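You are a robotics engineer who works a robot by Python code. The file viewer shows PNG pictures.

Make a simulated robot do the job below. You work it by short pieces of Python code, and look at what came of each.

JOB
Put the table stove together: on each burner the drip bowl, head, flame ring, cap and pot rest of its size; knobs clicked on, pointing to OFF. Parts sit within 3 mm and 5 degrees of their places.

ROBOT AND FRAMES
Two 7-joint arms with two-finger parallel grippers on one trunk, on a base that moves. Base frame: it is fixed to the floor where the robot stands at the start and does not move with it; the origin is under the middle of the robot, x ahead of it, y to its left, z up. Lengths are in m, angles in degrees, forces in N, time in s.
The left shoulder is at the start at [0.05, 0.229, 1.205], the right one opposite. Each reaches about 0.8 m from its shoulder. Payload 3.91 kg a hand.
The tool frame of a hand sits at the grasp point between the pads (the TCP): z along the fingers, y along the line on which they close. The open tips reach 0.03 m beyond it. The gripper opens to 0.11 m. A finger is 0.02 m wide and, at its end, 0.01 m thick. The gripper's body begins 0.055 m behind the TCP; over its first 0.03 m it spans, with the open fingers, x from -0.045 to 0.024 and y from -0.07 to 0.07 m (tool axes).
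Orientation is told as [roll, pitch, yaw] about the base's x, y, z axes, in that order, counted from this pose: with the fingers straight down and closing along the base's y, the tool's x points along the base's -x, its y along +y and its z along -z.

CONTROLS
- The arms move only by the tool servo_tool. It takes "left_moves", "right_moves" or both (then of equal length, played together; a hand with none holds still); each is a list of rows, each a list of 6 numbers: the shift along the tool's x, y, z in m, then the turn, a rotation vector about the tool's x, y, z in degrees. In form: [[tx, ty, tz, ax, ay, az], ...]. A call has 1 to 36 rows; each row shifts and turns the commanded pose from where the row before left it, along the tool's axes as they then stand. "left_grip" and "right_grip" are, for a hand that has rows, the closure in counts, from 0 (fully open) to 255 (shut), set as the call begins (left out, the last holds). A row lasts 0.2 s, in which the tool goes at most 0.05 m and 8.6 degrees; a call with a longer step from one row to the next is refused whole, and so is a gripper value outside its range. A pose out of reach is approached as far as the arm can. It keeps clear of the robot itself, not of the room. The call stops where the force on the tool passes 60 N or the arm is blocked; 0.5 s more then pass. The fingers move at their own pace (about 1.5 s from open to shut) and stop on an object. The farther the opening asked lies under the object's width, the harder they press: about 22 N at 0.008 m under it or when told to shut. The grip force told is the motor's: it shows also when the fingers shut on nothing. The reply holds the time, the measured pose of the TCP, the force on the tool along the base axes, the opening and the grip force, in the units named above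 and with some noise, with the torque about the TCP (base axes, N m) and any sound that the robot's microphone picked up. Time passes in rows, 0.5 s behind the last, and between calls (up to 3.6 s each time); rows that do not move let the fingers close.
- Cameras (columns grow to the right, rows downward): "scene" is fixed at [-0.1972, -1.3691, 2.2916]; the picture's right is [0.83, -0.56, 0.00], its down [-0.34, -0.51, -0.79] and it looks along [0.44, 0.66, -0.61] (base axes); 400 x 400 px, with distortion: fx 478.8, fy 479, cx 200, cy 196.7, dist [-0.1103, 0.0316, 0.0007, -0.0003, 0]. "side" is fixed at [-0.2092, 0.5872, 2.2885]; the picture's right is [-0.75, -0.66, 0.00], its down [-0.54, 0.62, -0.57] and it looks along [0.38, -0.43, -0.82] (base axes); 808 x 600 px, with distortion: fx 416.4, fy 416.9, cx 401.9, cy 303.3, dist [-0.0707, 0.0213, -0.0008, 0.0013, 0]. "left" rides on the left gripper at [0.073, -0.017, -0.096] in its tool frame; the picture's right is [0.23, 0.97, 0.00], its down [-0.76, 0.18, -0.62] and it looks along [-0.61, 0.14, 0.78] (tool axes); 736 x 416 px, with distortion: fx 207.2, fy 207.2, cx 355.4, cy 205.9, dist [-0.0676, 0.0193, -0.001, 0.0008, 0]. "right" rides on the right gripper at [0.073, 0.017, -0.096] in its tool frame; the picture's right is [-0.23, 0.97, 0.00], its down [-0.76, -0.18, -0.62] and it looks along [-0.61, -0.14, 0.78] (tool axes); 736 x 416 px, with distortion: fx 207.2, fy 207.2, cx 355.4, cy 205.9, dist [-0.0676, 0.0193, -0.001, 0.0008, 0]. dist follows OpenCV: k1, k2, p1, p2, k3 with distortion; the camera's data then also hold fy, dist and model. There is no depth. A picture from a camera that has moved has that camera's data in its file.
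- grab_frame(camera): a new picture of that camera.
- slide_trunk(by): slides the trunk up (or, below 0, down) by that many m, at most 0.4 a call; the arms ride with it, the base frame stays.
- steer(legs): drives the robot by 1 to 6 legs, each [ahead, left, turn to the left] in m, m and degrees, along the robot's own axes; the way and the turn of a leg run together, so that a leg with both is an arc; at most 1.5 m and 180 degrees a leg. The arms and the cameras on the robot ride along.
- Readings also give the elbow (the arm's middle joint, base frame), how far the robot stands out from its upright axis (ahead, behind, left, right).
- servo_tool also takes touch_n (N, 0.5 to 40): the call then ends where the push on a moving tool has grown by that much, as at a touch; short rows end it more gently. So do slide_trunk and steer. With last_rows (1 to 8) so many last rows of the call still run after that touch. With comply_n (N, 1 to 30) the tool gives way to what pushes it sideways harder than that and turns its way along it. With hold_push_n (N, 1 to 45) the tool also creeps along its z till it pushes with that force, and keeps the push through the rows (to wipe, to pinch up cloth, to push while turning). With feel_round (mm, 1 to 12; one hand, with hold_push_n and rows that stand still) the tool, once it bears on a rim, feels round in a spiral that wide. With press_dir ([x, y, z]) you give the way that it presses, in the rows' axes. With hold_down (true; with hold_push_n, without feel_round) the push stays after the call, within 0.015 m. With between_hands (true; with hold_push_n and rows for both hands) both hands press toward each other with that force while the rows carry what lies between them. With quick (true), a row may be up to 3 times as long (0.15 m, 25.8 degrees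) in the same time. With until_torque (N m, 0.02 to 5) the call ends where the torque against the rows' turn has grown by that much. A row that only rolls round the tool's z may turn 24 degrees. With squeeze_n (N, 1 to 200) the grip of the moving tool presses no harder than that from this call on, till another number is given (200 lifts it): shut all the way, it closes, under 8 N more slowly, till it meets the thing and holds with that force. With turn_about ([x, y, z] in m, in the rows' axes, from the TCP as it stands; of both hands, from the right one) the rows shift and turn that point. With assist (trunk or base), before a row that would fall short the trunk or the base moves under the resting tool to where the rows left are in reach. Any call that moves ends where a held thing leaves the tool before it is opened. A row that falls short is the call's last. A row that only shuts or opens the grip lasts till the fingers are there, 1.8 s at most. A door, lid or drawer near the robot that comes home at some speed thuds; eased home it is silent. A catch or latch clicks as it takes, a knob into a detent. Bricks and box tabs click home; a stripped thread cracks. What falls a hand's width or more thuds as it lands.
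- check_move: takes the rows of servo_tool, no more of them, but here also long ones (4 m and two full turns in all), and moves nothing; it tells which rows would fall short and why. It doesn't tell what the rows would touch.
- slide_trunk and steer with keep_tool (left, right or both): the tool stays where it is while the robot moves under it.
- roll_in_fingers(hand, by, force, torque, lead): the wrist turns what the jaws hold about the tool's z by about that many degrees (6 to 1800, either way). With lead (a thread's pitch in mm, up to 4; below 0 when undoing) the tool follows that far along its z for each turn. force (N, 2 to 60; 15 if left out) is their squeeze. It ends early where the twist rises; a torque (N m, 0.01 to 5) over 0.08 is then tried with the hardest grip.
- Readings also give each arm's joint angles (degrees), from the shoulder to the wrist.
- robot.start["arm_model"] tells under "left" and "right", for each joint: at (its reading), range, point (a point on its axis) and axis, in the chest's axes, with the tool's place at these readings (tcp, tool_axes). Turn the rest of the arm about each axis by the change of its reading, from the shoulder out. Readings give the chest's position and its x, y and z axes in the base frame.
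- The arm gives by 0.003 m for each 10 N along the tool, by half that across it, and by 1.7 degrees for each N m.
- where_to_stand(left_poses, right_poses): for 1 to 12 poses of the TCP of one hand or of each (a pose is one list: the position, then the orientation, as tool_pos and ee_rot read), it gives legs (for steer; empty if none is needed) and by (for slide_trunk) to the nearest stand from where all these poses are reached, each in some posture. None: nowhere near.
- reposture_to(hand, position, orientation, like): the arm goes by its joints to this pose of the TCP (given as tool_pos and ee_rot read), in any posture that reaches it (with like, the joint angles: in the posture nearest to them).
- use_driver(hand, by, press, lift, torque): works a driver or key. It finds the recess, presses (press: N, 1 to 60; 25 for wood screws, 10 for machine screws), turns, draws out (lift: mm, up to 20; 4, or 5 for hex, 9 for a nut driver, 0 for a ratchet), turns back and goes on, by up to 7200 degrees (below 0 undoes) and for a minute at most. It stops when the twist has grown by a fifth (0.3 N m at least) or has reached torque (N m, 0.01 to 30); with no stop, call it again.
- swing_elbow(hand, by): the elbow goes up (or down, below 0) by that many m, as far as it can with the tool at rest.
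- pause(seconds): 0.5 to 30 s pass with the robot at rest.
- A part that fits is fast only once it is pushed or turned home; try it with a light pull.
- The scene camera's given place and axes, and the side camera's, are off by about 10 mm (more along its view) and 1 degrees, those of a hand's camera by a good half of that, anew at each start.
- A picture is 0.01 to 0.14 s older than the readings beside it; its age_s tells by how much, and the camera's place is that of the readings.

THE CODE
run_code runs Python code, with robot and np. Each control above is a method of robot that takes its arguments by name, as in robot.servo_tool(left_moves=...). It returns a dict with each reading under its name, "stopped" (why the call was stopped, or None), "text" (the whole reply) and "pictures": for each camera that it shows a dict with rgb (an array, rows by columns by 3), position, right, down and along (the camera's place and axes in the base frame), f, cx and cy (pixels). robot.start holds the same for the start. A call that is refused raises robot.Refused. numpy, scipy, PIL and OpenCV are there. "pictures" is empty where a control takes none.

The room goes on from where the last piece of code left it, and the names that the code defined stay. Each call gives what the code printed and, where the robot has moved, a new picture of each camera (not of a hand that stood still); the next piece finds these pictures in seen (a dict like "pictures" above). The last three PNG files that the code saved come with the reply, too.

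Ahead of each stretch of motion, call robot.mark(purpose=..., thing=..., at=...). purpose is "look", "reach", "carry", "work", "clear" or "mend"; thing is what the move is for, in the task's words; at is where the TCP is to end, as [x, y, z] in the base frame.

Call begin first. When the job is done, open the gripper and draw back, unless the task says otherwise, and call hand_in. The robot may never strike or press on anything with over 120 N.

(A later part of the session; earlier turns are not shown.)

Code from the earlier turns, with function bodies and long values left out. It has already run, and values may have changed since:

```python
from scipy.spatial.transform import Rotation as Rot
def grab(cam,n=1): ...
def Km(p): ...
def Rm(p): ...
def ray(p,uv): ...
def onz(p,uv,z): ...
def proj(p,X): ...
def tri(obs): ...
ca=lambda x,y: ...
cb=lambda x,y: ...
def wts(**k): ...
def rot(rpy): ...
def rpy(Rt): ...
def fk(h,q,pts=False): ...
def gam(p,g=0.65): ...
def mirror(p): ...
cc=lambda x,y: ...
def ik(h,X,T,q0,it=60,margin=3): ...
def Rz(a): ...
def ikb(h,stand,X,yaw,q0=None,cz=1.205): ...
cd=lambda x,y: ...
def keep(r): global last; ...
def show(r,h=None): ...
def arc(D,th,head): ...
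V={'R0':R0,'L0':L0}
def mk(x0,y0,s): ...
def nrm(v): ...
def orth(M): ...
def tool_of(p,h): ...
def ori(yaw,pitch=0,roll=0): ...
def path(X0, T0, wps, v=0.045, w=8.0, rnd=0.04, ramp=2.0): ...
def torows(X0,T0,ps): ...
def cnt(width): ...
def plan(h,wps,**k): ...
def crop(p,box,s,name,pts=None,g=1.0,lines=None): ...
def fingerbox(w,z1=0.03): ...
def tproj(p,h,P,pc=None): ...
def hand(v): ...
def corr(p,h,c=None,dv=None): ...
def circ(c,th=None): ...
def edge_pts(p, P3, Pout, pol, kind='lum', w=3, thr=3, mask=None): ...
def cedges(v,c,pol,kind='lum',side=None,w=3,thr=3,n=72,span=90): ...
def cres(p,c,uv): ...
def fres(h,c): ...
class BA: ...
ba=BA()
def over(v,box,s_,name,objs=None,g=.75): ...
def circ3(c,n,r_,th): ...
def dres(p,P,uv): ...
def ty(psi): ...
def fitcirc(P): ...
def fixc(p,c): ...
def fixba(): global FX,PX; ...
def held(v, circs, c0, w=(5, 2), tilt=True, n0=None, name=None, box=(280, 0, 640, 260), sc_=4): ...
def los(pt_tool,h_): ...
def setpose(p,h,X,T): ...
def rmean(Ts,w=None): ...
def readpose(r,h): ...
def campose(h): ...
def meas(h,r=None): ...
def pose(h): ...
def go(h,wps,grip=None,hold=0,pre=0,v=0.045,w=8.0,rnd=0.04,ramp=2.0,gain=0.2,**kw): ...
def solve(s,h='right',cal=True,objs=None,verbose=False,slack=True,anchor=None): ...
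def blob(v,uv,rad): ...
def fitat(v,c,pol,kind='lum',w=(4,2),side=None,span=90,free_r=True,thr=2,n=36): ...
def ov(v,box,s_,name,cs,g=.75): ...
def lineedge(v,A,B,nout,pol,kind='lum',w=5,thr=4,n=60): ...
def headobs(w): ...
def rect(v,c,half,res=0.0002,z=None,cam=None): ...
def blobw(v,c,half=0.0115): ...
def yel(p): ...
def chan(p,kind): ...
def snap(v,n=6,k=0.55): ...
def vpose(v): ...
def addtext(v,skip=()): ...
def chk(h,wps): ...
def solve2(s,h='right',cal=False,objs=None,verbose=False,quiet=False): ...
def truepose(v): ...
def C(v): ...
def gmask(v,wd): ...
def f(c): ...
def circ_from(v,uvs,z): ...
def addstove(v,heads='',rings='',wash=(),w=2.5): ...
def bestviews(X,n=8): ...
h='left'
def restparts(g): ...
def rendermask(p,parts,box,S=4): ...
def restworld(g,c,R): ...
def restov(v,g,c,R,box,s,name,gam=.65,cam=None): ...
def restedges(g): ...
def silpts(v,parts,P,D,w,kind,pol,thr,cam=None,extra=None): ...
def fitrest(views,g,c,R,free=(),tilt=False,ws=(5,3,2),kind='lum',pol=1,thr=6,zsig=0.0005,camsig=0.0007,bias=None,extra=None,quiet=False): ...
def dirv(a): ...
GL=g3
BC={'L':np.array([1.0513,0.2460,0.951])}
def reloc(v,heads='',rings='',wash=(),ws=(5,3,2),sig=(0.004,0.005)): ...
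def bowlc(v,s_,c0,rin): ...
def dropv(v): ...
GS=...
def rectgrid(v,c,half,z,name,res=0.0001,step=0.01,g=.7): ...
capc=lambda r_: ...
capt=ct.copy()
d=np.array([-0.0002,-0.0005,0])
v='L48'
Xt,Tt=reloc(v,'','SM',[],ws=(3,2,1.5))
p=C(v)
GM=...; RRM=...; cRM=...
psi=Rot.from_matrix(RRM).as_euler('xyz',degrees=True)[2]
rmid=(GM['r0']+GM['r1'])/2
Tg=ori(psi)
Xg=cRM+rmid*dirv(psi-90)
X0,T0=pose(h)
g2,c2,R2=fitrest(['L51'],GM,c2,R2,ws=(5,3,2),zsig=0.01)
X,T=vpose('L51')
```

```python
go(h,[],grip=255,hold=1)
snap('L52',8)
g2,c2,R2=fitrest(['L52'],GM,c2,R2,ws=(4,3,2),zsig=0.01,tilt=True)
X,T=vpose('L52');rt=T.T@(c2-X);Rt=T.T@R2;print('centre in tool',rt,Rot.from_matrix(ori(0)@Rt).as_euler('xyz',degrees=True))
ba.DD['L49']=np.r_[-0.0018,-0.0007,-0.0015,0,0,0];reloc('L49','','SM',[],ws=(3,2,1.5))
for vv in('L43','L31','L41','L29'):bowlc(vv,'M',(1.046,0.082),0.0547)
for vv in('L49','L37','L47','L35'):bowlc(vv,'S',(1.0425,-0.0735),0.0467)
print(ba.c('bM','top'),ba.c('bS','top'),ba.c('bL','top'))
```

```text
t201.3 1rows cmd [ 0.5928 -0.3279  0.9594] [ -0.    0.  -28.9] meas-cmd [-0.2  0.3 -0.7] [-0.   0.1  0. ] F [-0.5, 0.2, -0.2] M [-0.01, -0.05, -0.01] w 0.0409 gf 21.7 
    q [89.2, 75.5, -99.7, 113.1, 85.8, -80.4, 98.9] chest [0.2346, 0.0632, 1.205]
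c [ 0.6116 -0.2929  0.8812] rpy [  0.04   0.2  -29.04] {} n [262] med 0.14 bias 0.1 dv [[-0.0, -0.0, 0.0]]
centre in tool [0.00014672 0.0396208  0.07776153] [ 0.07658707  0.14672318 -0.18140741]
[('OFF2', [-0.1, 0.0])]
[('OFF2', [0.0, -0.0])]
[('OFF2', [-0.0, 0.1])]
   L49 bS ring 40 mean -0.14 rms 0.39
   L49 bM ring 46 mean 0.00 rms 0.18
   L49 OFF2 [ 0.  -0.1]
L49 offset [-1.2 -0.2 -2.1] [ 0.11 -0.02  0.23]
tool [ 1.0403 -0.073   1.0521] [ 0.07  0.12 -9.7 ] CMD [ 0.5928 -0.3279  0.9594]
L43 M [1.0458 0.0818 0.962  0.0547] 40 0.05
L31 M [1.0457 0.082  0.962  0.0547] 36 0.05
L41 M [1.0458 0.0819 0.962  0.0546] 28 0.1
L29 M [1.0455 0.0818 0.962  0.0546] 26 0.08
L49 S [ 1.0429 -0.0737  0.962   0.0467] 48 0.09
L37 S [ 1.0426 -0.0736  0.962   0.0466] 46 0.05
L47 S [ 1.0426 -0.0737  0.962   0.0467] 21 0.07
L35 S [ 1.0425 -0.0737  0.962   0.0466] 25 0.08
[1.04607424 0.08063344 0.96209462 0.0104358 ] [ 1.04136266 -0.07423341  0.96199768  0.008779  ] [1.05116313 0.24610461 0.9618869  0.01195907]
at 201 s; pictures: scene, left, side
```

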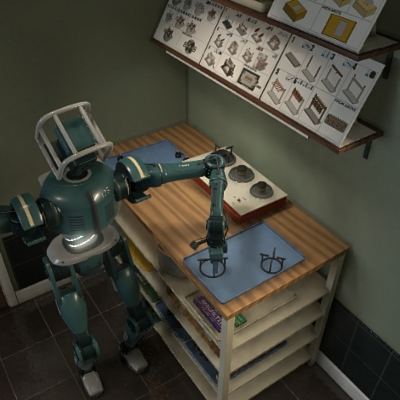

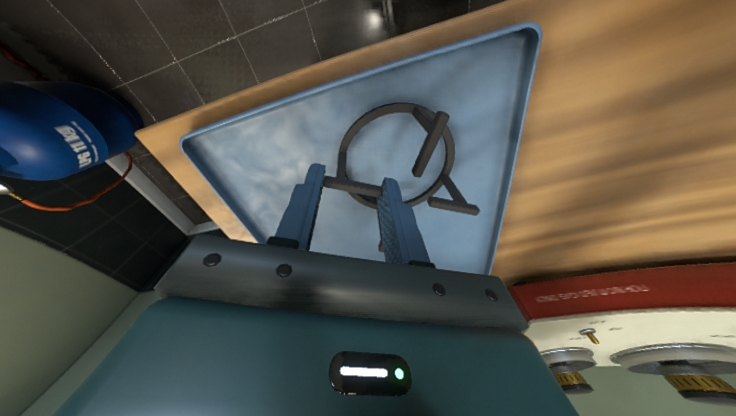

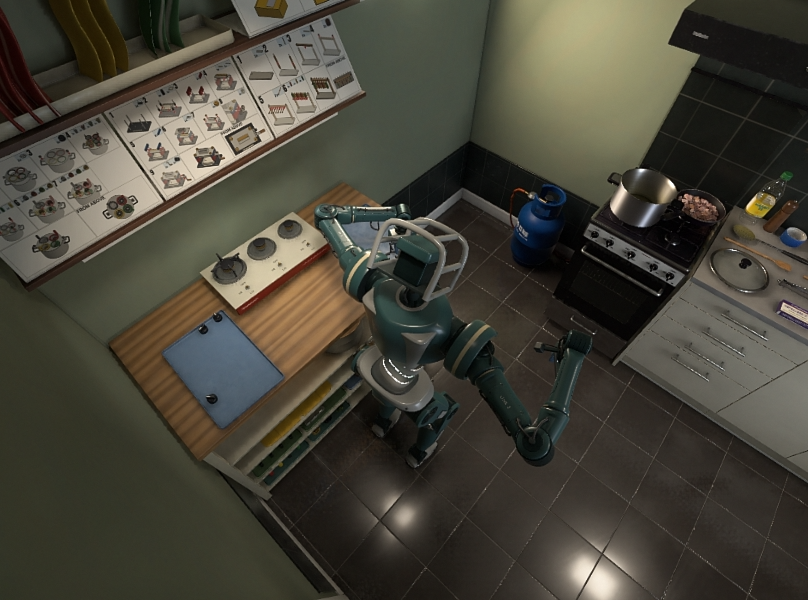

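```python
X0,T0=pose(h);Tp=ori(-1.75)
BC['M']=np.array([1.0458,0.0816,0.9495])
Xp=BC['M']-Tp@rt+[0.0018,0.0008,0.002];print(Xp)
wps=[(X0+[0.002,0.002,0.04],None),([0.76,-0.19,1.09],ori(-20)),([Xp[0]-0.008,Xp[1]-0.008,1.096],Tp),([Xp[0],Xp[1],1.046],Tp)]
print(chk(h,wps))
robot.mark(purpose='carry',thing='medium pot rest',at=Xp.tolist())
go(h,wps,v=0.038,rnd=0.03,ramp=2.5,hold=1)
snap('L53',8);v='L53'
ba.DD[v]=np.r_[-0.002,-0.0007,-0.0015,0,0,0]
Xt,Tt=reloc(v,'','SM',[],ws=(3,2,1.5));print('pred',Xt+Tt@rt,'meas',meas(h)[0])
g2,c2,R2=fitrest([v],GM,Xt+Tt@rt,Tt@Rt,ws=(3,2),zsig=0.002,tilt=True,thr=12,bias=0.1)
crop(V[v],(310,60,510,240),6,'a.png',g=.7,lines=[proj(C(v),circ([1.0457,0.0819,0.962,0.0547])),proj(C(v),circ([1.0457,0.0819,0.962,0.0578])),proj(C(v),circ(ba.c('bM','ring')))])
over(v,(100,0,736,270),2.2,'b.png',objs=['bS','bM'])
```

```text
[1.04653669 0.0427932  1.02926153]
every row is in reach
t205.7 21rows cmd [1.0469 0.0428 1.046 ] [-0.   0.  -1.7] meas-cmd [1.7 0.1 0.1] [-0.1  0.1  0. ] F [0.3, -0.2, -2.4] M [-0.08, 0.01, 0.02] w 0.0409 gf 22.2 
    q [82.8, 112.7, -81.6, 40.4, 90.6, -93.3, 16.0] chest [0.2349, 0.0631, 1.2047]
[('OFF1', [0.0, -0.7]), ('OFF2', [0.4, -0.4])]
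[('OFF1', [-0.1, 0.1]), ('OFF2', [-0.1, 0.2])]
[('OFF1', [-0.1, 0.1]), ('OFF2', [-0.1, 0.2])]
   L53 bS ring 46 mean 0.04 rms 0.16
   L53 bM ring 43 mean -0.13 rms 0.36
   L53 OFF1 [ 0.1 -0.1]
   L53 OFF2 [ 0.1 -0.2]
L53 offset [-1.5 -1.2 -1.4] [ 0.13  0.04 -0.02]
tool [1.0462 0.0417 1.0447] [ 0.07  0.11 -1.75] CMD [1.0469 0.0428 1.046 ]
pred [1.04707478 0.08135374 0.96694217] meas [1.04821779 0.04286335 1.04613175]
c [1.0472 0.0813 0.967 ] rpy [ 0.09  0.24 -1.99] {} n [205] med 0.16 bias 0.1 dv [[0.0, 0.0, 0.0]]
at 206 s; pictures: scene, left, side, a.png, b.png
```

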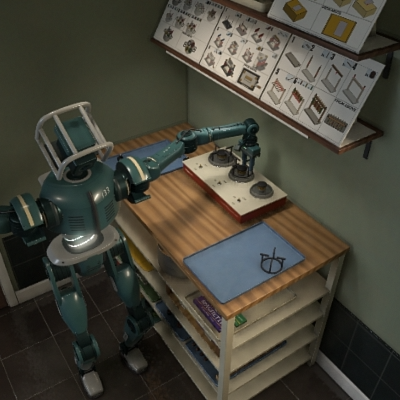

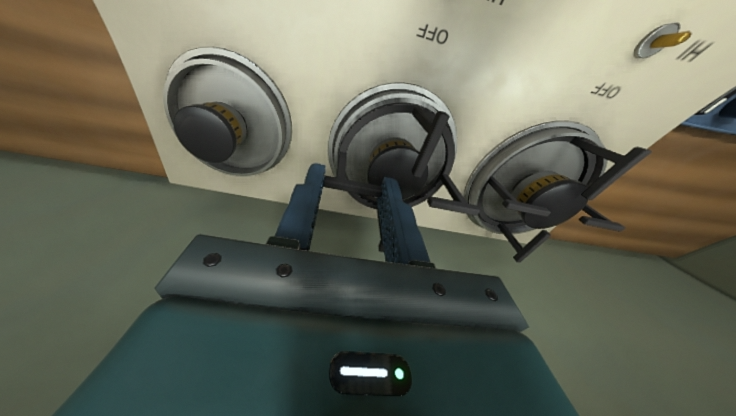

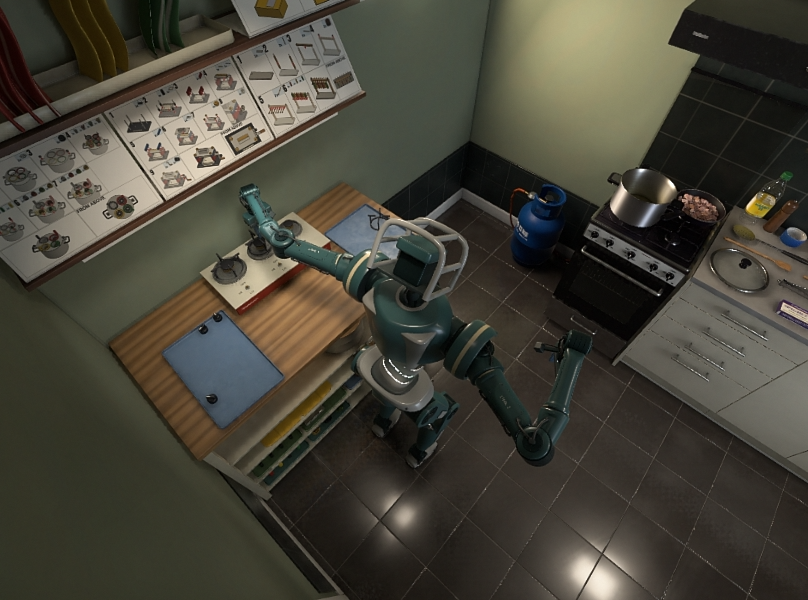

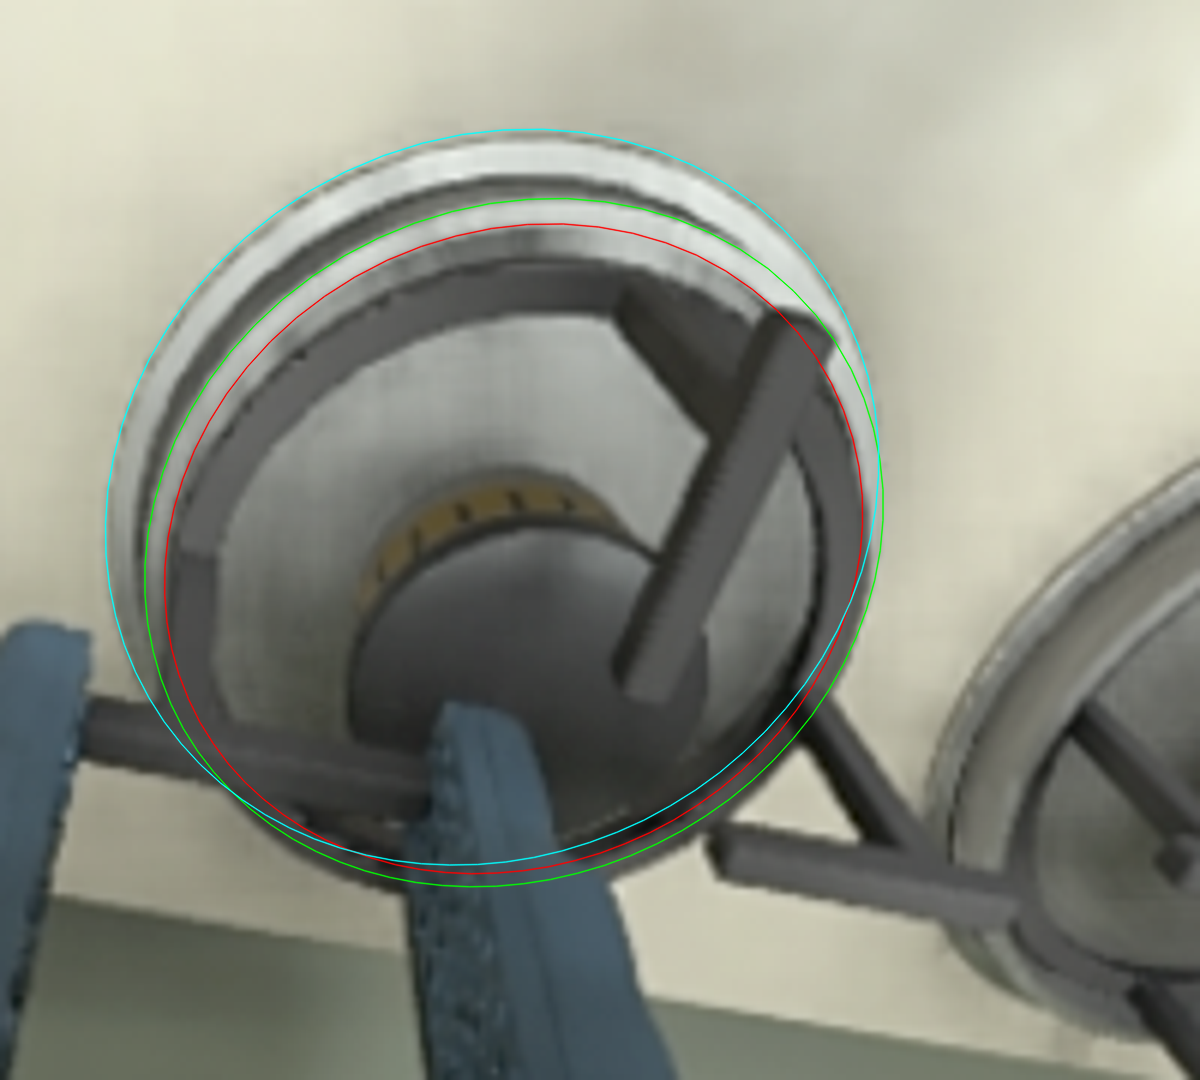

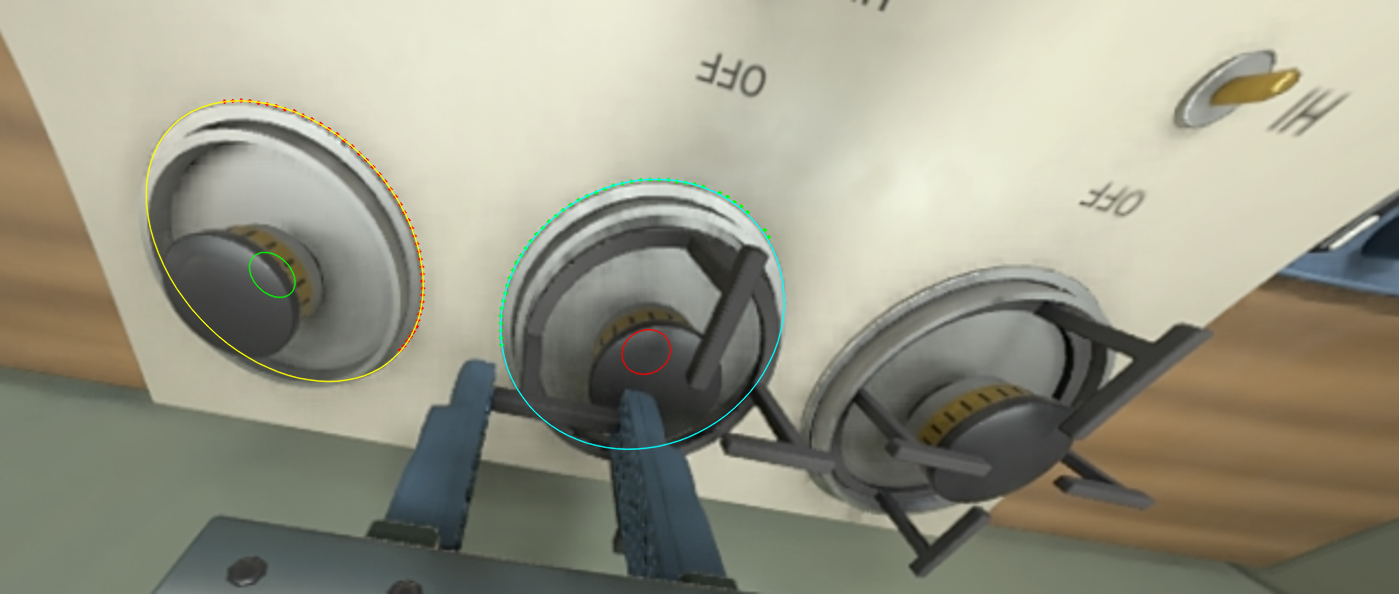

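```python
X0,T0=pose(h);d=np.array([-0.0007,0.0004,0])
go(h,[(X0+d+[0,0,-0.001],None),(X0+d+[0,0,-0.024],None)],v=0.004,ramp=0,rnd=0.001,touch_n=5)
snap('L54',8);v='L54'
ba.DD[v]=np.r_[-0.002,-0.0007,-0.0015,0,0,0]
Xt,Tt=reloc(v,'','SM',[],ws=(3,2,1.5));print('pred',Xt+Tt@rt,'meas',meas(h)[0])
g2,c2,R2=fitrest([v],GM,Xt+Tt@rt,Tt@Rt,ws=(3,2),zsig=0.002,tilt=True,thr=12,bias=0.1)
crop(V[v],(310,60,510,240),6,'a.png',g=.7)
```

```text
t207.6 7rows cmd [1.0462 0.0432 1.0282] [-0.   0.  -1.7] meas-cmd [ 0.9 -0.  -0. ] [-0.1  0.1  0.1] F [0.0, -0.1, -1.1] M [-0.08, 0.01, -0.02] w 0.0409 gf 21.9 
    q [85.7, 113.1, -86.4, 41.3, 91.6, -91.1, 16.4] chest [0.2345, 0.0632, 1.2046]
    ["stopped in row 7 (left hand): the force on the tool changed by as much as was asked; the commanded pose now lies on the row's line, as far along as the tool got"]
[('OFF1', [0.4, -1.6]), ('OFF2', [0.9, -1.2])]
[('OFF1', [-0.1, 0.0]), ('OFF2', [-0.1, 0.2])]
[('OFF1', [-0.1, -0.0]), ('OFF2', [-0.0, 0.2])]
   L54 bS ring 46 mean 0.08 rms 0.19
   L54 bM ring 39 mean -0.10 rms 0.36
   L54 OFF1 [0.1 0. ]
   L54 OFF2 [ 0.  -0.2]
L54 offset [-1.  -1.5 -1.6] [ 0.23  0.07 -0.05]
tool [1.0456 0.0417 1.0266] [ 0.17  0.13 -1.75] CMD [1.0462 0.0432 1.0282]
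pred [1.04650842 0.08157964 0.94896188] meas [1.04703529 0.0431913  1.0281573 ]
c [1.0467 0.0815 0.9493] rpy [ 0.28 -0.03 -1.97] {} n [176] med 0.24 bias 0.1 dv [[-0.0, -0.0, 0.0]]
at 208 s; pictures: scene, left, side, a.png
```

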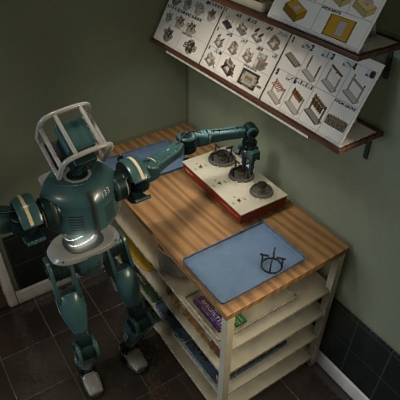

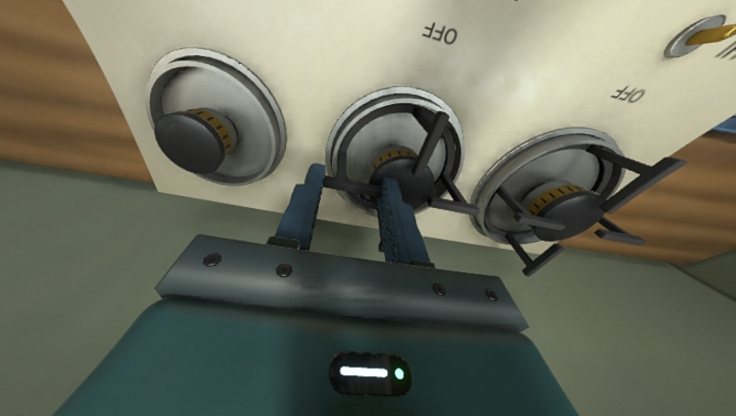

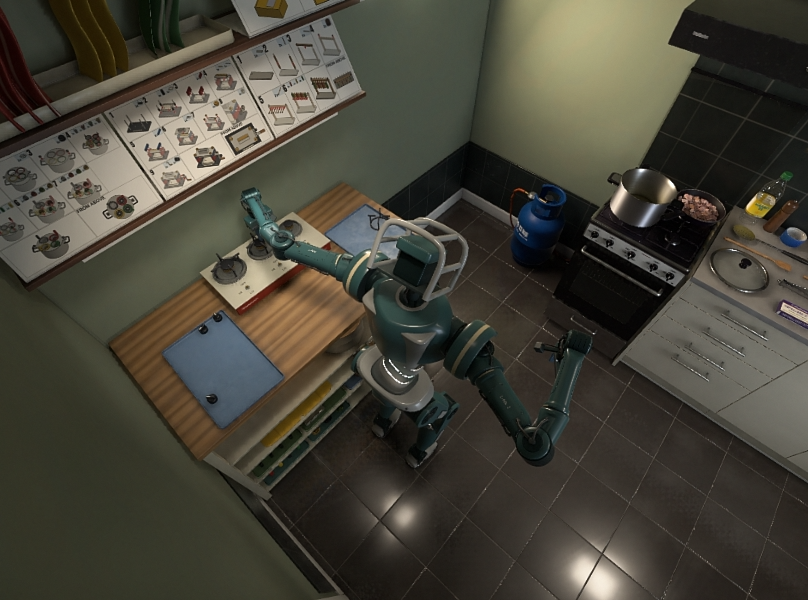

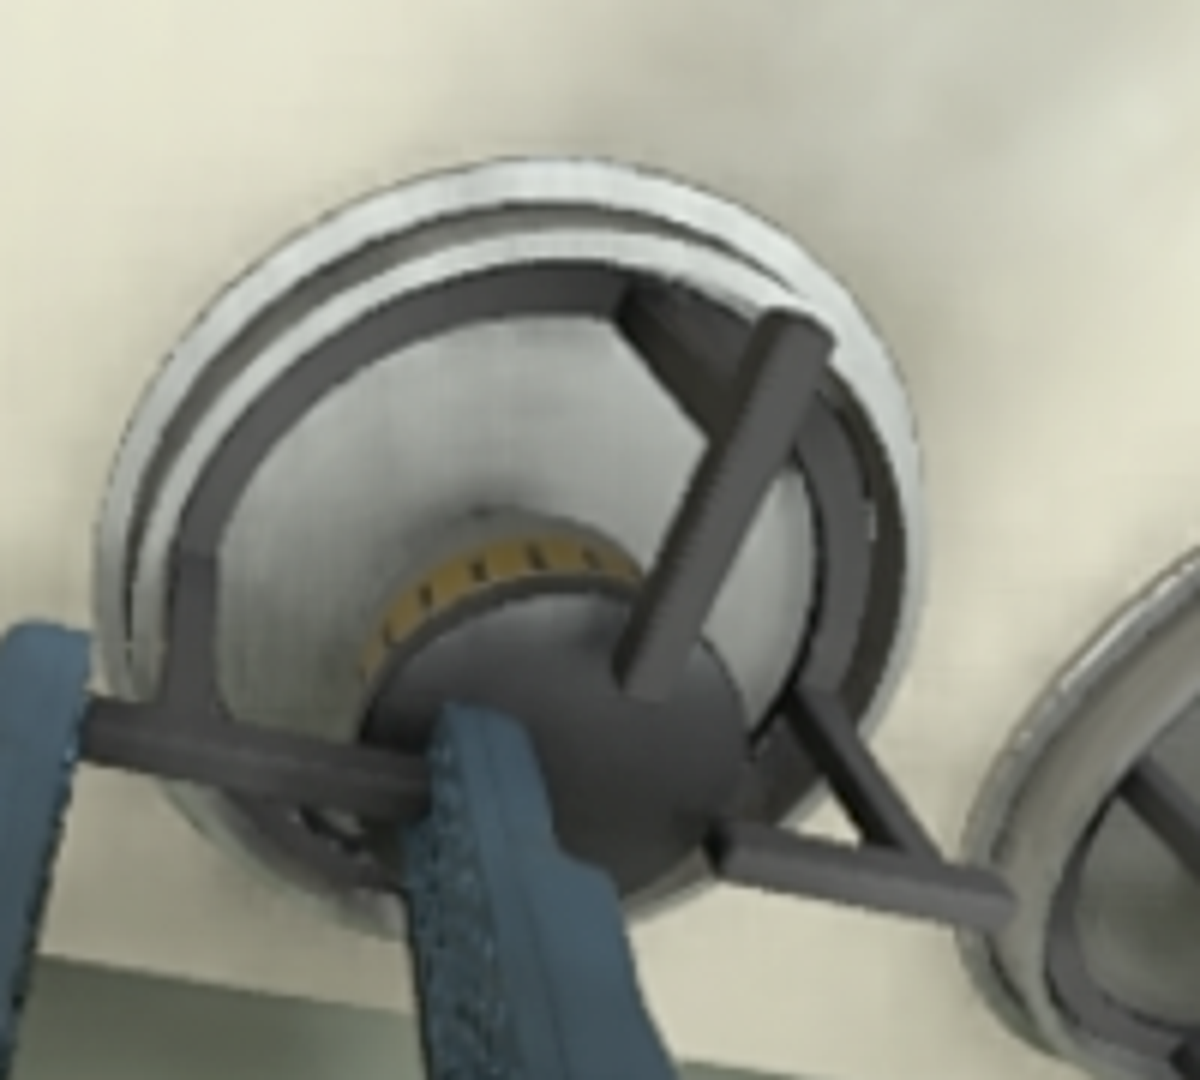

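```python
psi=-51.2;rmid=(GS['r0']+GS['r1'])/2;cRS=np.array([0.8178,-0.4165,0.881]);RRS=Rz(psi)
GS['H']=GL['H']
Tg=ori(psi);Xg=cRS+rmid*dirv(psi-90);Xg[2]=0.959;print(Xg,psi)
X0,T0=pose(h)
print(chk(h,[(X0+[0,0,.04],None),(Xg+[0.012,0.025,0.085],Tg),(Xg+[0,0,0.036],Tg),(Xg,Tg)]))
robot.mark(purpose='clear',thing='medium pot rest',at=(X0+[0,0,.04]).tolist())
go(h,[(X0+[0,0,.04],None)],grip=cnt(0.052),pre=2,ramp=1.5)
snap('L55',8)
crop(V['L55'],(300,50,510,230),5,'b.png',g=.7)
robot.mark(purpose='reach',thing='small pot rest',at=Xg.tolist())
go(h,[(Xg+[0.012,0.025,0.085],Tg),(Xg+[0,0,0.036],Tg)],hold=1)
snap('L56',8)
g2,c2,R2=fitrest(['L56'],GS,cRS,RRS,ws=(6,3,2),zsig=0.01)
X,T=vpose('L56');print('bar mid in tool',T.T@(c2+rmid*(R2@[0,-1,0])+[0,0,GS['H']]-X),rpy(T))
restov('L56',GS,c2,R2,(300,60,500,250),6,'a.png')
```

```text
[ 0.79150472 -0.43764195  0.959     ] -51.2
every row is in reach
t209.2 5rows cmd [1.0464 0.0431 1.0679] [-0.1  0.  -1.7] meas-cmd [ 0.9 -0.4 -1.3] [-0.2  0.1  0. ] F [-0.1, -0.1, 0.1] M [-0.01, -0.05, 0.04] w 0.052 gf 0.0 
    q [79.8, 112.6, -76.0, 39.9, 89.2, -96.0, 15.8] chest [0.2345, 0.0632, 1.2047]
t212.8 16rows cmd [ 0.7914 -0.4376  0.9951] [  0.   -0.  -51.2] meas-cmd [-0.6  0.   0.3] [-0. -0. -0.] F [0.1, -0.1, -0.2] M [0.01, -0.02, 0.01] w 0.052 gf 0.0 
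    q [79.6, 62.8, -75.8, 55.8, 83.2, -91.4, 31.0] chest [0.2345, 0.0632, 1.2045]
c [ 0.8173 -0.4167  0.8804] rpy [ -0.     0.   -51.14] {} n [306] med 0.13 bias 0.02 dv [[-0.0, -0.0, -0.0]]
bar mid in tool [-0.00011289 -0.00016654  0.05820733] [ 1.15208823e-02 -1.64429947e-02 -5.12281517e+01]
at 213 s; pictures: scene, left, side, b.png, a.png
```

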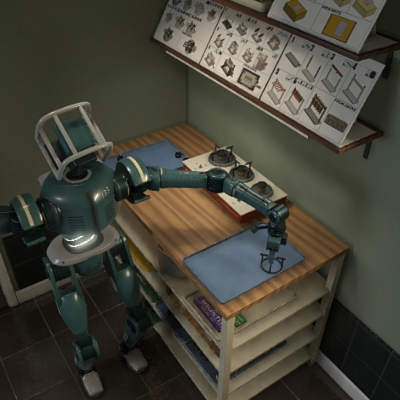

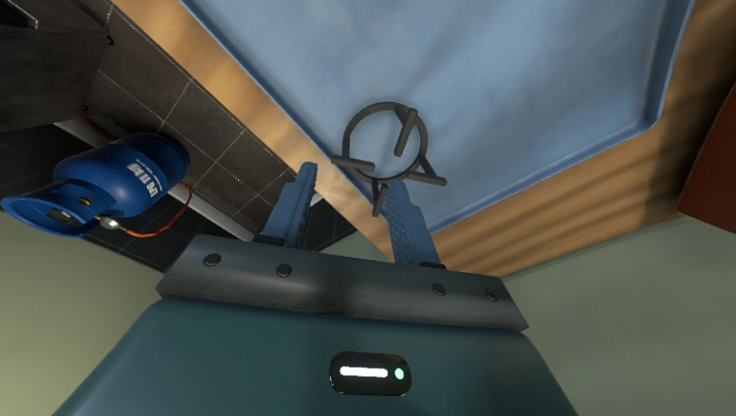

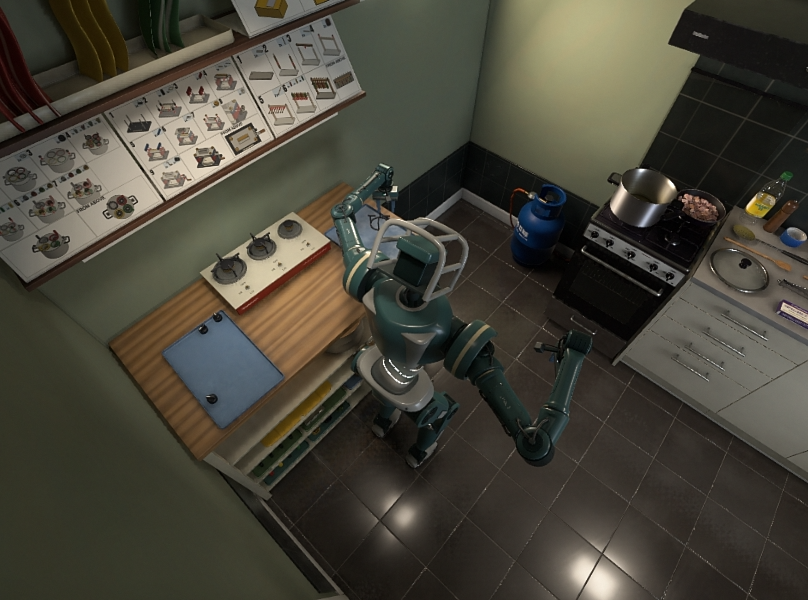

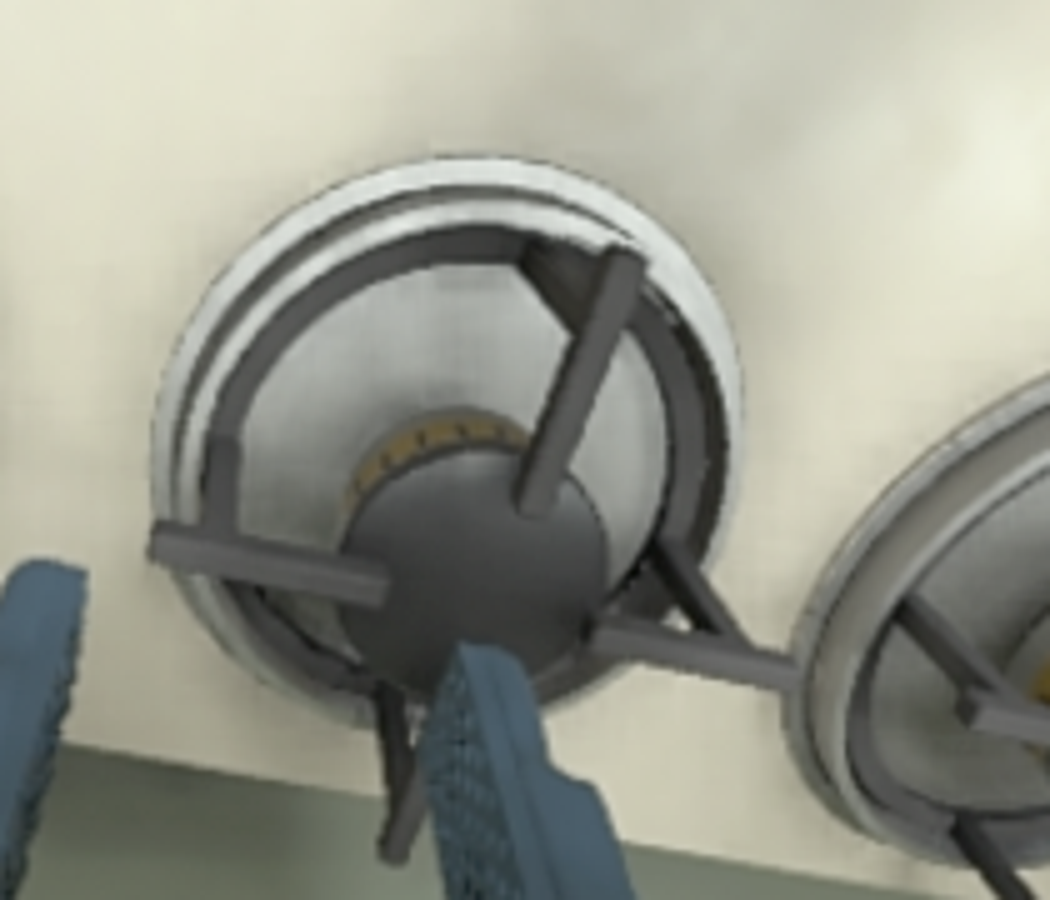

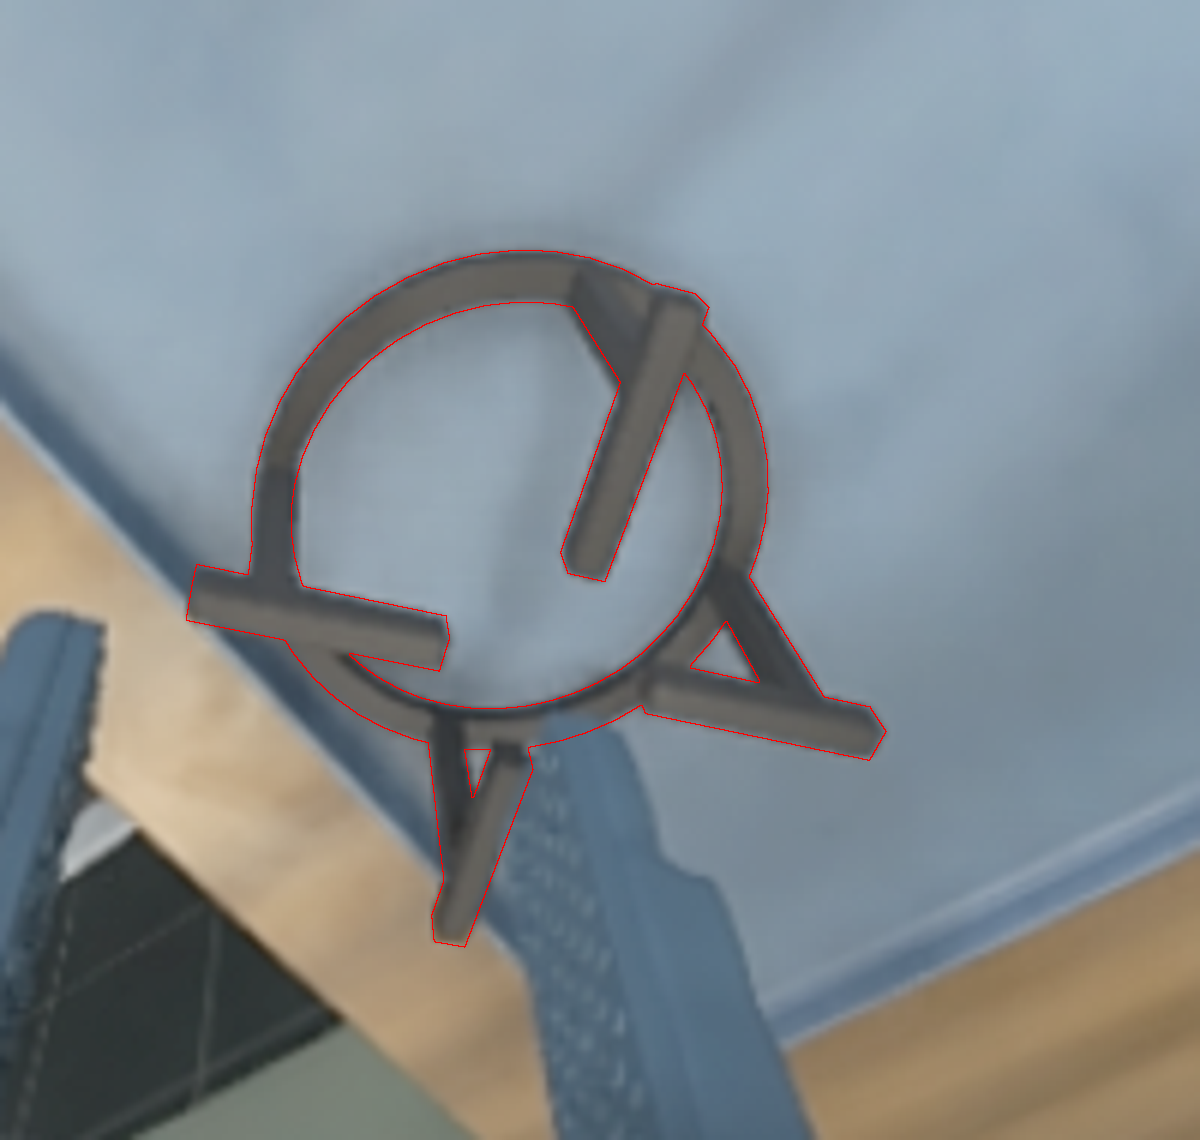

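```python
X0,T0=pose(h)
go(h,[(X0+T0@np.array([-0.0001,-0.0002,0.0358]),None)],v=0.025,ramp=1.5)
snap('L57',8)
g2,c2,R2=fitrest(['L57'],GS,c2,R2,ws=(5,3,2),zsig=0.01)
X,T=vpose('L57');print('bar mid in tool',T.T@(c2+rmid*(R2@[0,-1,0])+[0,0,GS['H']]-X),rpy(T))
restov('L57',GS,c2,R2,(290,70,510,270),5,'a.png')
```

```text
t213.8 3rows cmd [ 0.7913 -0.4376  0.9592] [  0.   -0.  -51.2] meas-cmd [ 0.1  1.  -0.4] [ 0. -0. -0.] F [0.6, -0.7, 0.7] M [-0.01, -0.02, 0.02] w 0.052 gf 0.1 
    q [75.2, 61.9, -75.7, 54.4, 83.7, -87.0, 30.4] chest [0.2345, 0.0632, 1.2045]
c [ 0.817  -0.4164  0.8806] rpy [  0.     0.   -51.23] {} n [267] med 0.14 bias -0.03 dv [[0.0, 0.0, 0.0]]
bar mid in tool [ 0.00016039 -0.00078411  0.02180975] [ 2.48591834e-02 -1.18750710e-02 -5.12293925e+01]
at 214 s; pictures: scene, left, side, a.png
```

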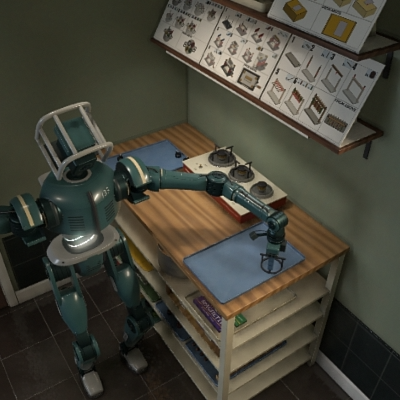

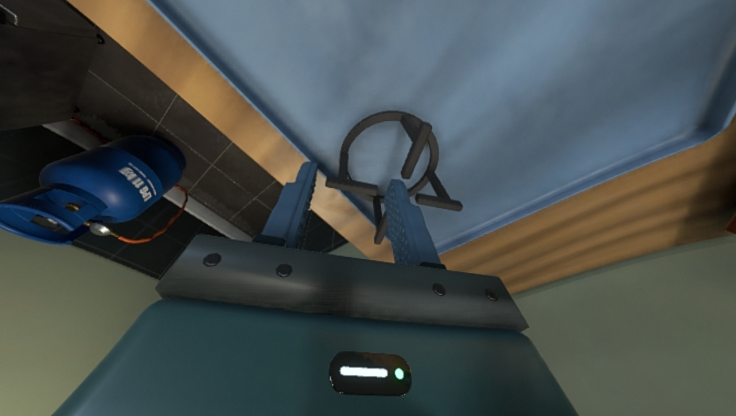

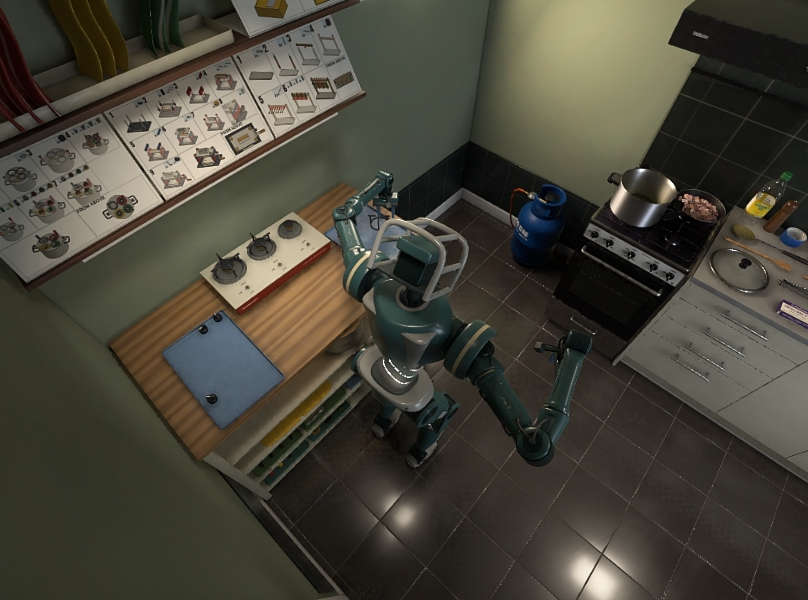

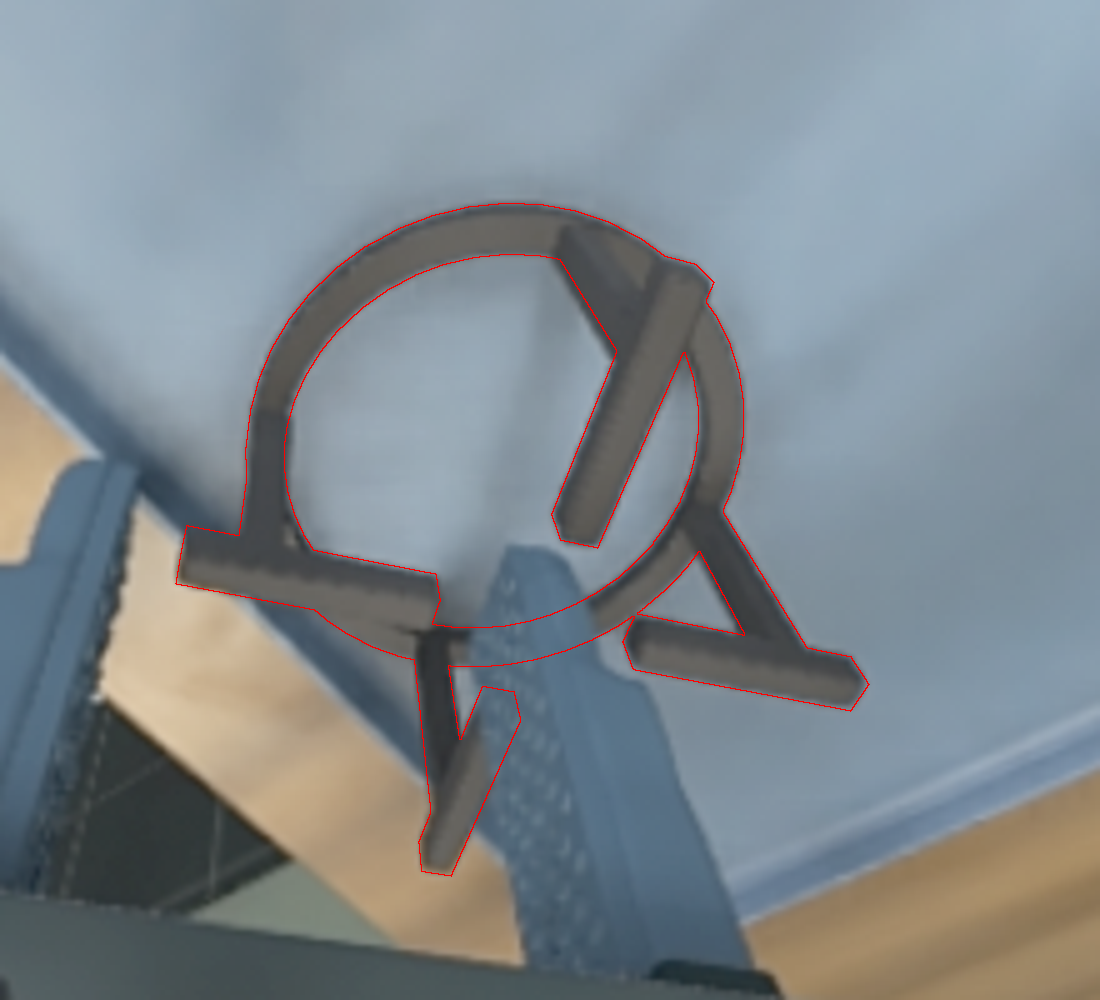

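```python
go(h,[],grip=255,hold=1)
snap('L58',8)
g2,c2,R2=fitrest(['L58'],GS,c2,R2,ws=(4,3,2),zsig=0.01,tilt=True)
X,T=vpose('L58');rt=T.T@(c2-X);Rt=T.T@R2;print('centre in tool',rt,Rot.from_matrix(ori(0)@Rt).as_euler('xyz',degrees=True))
Tp=ori(-1.85);BC['S']=np.array([1.0421,-0.0738,0.9495])
Xp=BC['S']-Tp@rt+[0.0010,0.001,0.002];print(Xp)
X0,T0=pose(h)
wps=[(X0+[0.002,0.002,0.04],None),([0.87,-0.33,1.088],ori(-35)),([Xp[0]-0.006,Xp[1]-0.008,1.095],Tp),([Xp[0],Xp[1],1.046],Tp)]
print(chk(h,wps+[(Xp,Tp)]))
```

```text
t214.6 1rows cmd [ 0.7913 -0.4376  0.9592] [  0.   -0.  -51.2] meas-cmd [ 0.2  0.8 -0.2] [-0. -0. -0.] F [-1.1, 0.6, 1.0] M [0.02, 0.0, 0.04] w 0.0368 gf 22.1 
    q [75.2, 62.0, -75.7, 54.5, 83.7, -86.9, 30.4] chest [0.2346, 0.0632, 1.2045]
c [ 0.8178 -0.416   0.8807] rpy [  0.     0.22 -51.2 ] {} n [252] med 0.14 bias -0.03 dv [[-0.0, -0.0, 0.0]]
centre in tool [4.82185465e-05 3.37545010e-02 7.84335729e-02] [-0.02058276  0.23530444  0.02263732]
[ 1.0420585  -0.10653846  1.02993357]
every row is in reach
at 215 s; pictures: scene, left, side
```

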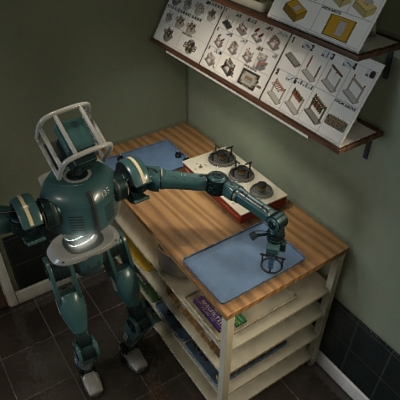

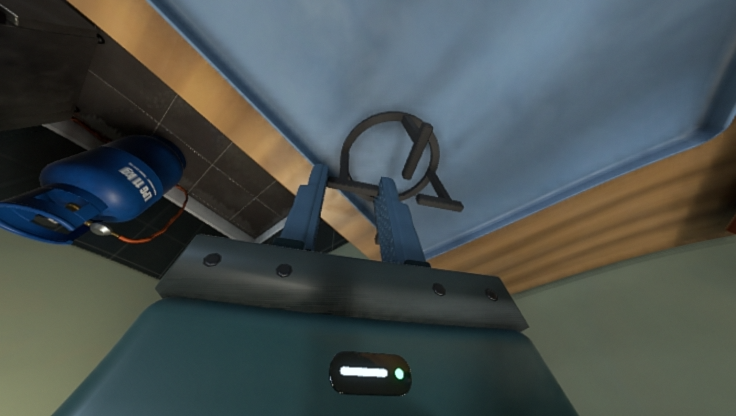

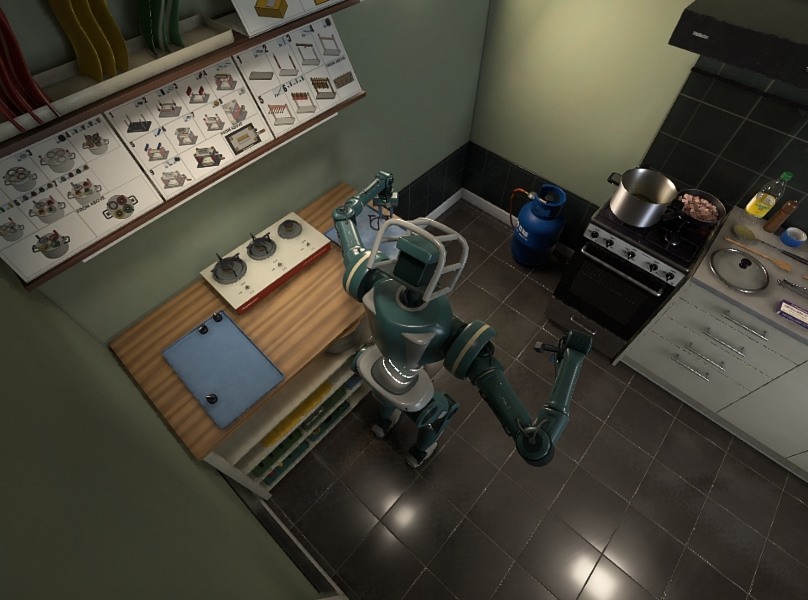

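```python
robot.mark(purpose='carry',thing='small pot rest',at=Xp.tolist())
go(h,wps,v=0.038,rnd=0.03,ramp=2.5,hold=1)
snap('L59',8);v='L59'
ba.DD[v]=np.r_[-0.0015,-0.0007,-0.0015,0,0,0]
Xt,Tt=reloc(v,'','SM',[],ws=(3,2,1.5));print('pred',Xt+Tt@rt,'meas',meas(h)[0])
g2,c2,R2=fitrest([v],GS,Xt+Tt@rt,Tt@Rt,ws=(3,2),zsig=0.002,tilt=True,thr=12,bias=0.1)
crop(V[v],(310,70,490,240),6,'a.png',g=.7,lines=[proj(C(v),circ([1.0426,-0.0737,0.962,0.0467])),proj(C(v),circ([1.0426,-0.0737,0.962,0.0498])),proj(C(v),circ(ba.c('bS','ring')))])
over(v,(200,0,736,270),2.5,'b.png',objs=['bS','bM'])
```

```text
t218.3 17rows cmd [ 1.0422 -0.1066  1.0463] [ 0.1 -0.1 -1.9] meas-cmd [ 0.7 -0.5  1.7] [ 0.3 -0.4 -0.3] F [0.4, 0.2, -1.1] M [-0.03, 0.03, 0.01] w 0.0365 gf 21.8 
    q [78.6, 95.8, -71.6, 36.5, 84.6, -94.9, 28.4] chest [0.2347, 0.0632, 1.2045]
[('HI2', [4.0, 0.4]), ('OFF2', [0.3, -0.6]), ('OFF3', [1.0, 0.1])]
[('HI2', [0.5, 0.4]), ('OFF2', [-0.9, -0.2]), ('OFF3', [-0.0, 0.5])]
[('HI2', [0.5, 0.4]), ('OFF2', [-0.9, -0.2]), ('OFF3', [-0.0, 0.6])]
   L59 bS ring 41 mean -0.09 rms 0.28
   L59 bM ring 43 mean -0.05 rms 0.21
   L59 HI2 [-0.5 -0.4]
   L59 OFF2 [0.9 0.2]
   L59 OFF3 [-0.  -0.5]
L59 offset [-1.2 -0.9 -1. ] [-0.17 -0.17  0.05]
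tool [ 1.0412 -0.1077  1.0461] [ 0.01 -0.44 -2.  ] CMD [ 1.0422 -0.1066  1.0463]
pred [ 1.04297825 -0.07401495  0.96770628] meas [ 1.04273176 -0.10702552  1.04769476]
c [ 1.0429 -0.0742  0.9677] rpy [-0.04 -0.11 -2.08] {} n [191] med 0.24 bias 0.1 dv [[0.0, -0.0, -0.0]]
at 218 s; pictures: scene, left, side, a.png, b.png
```

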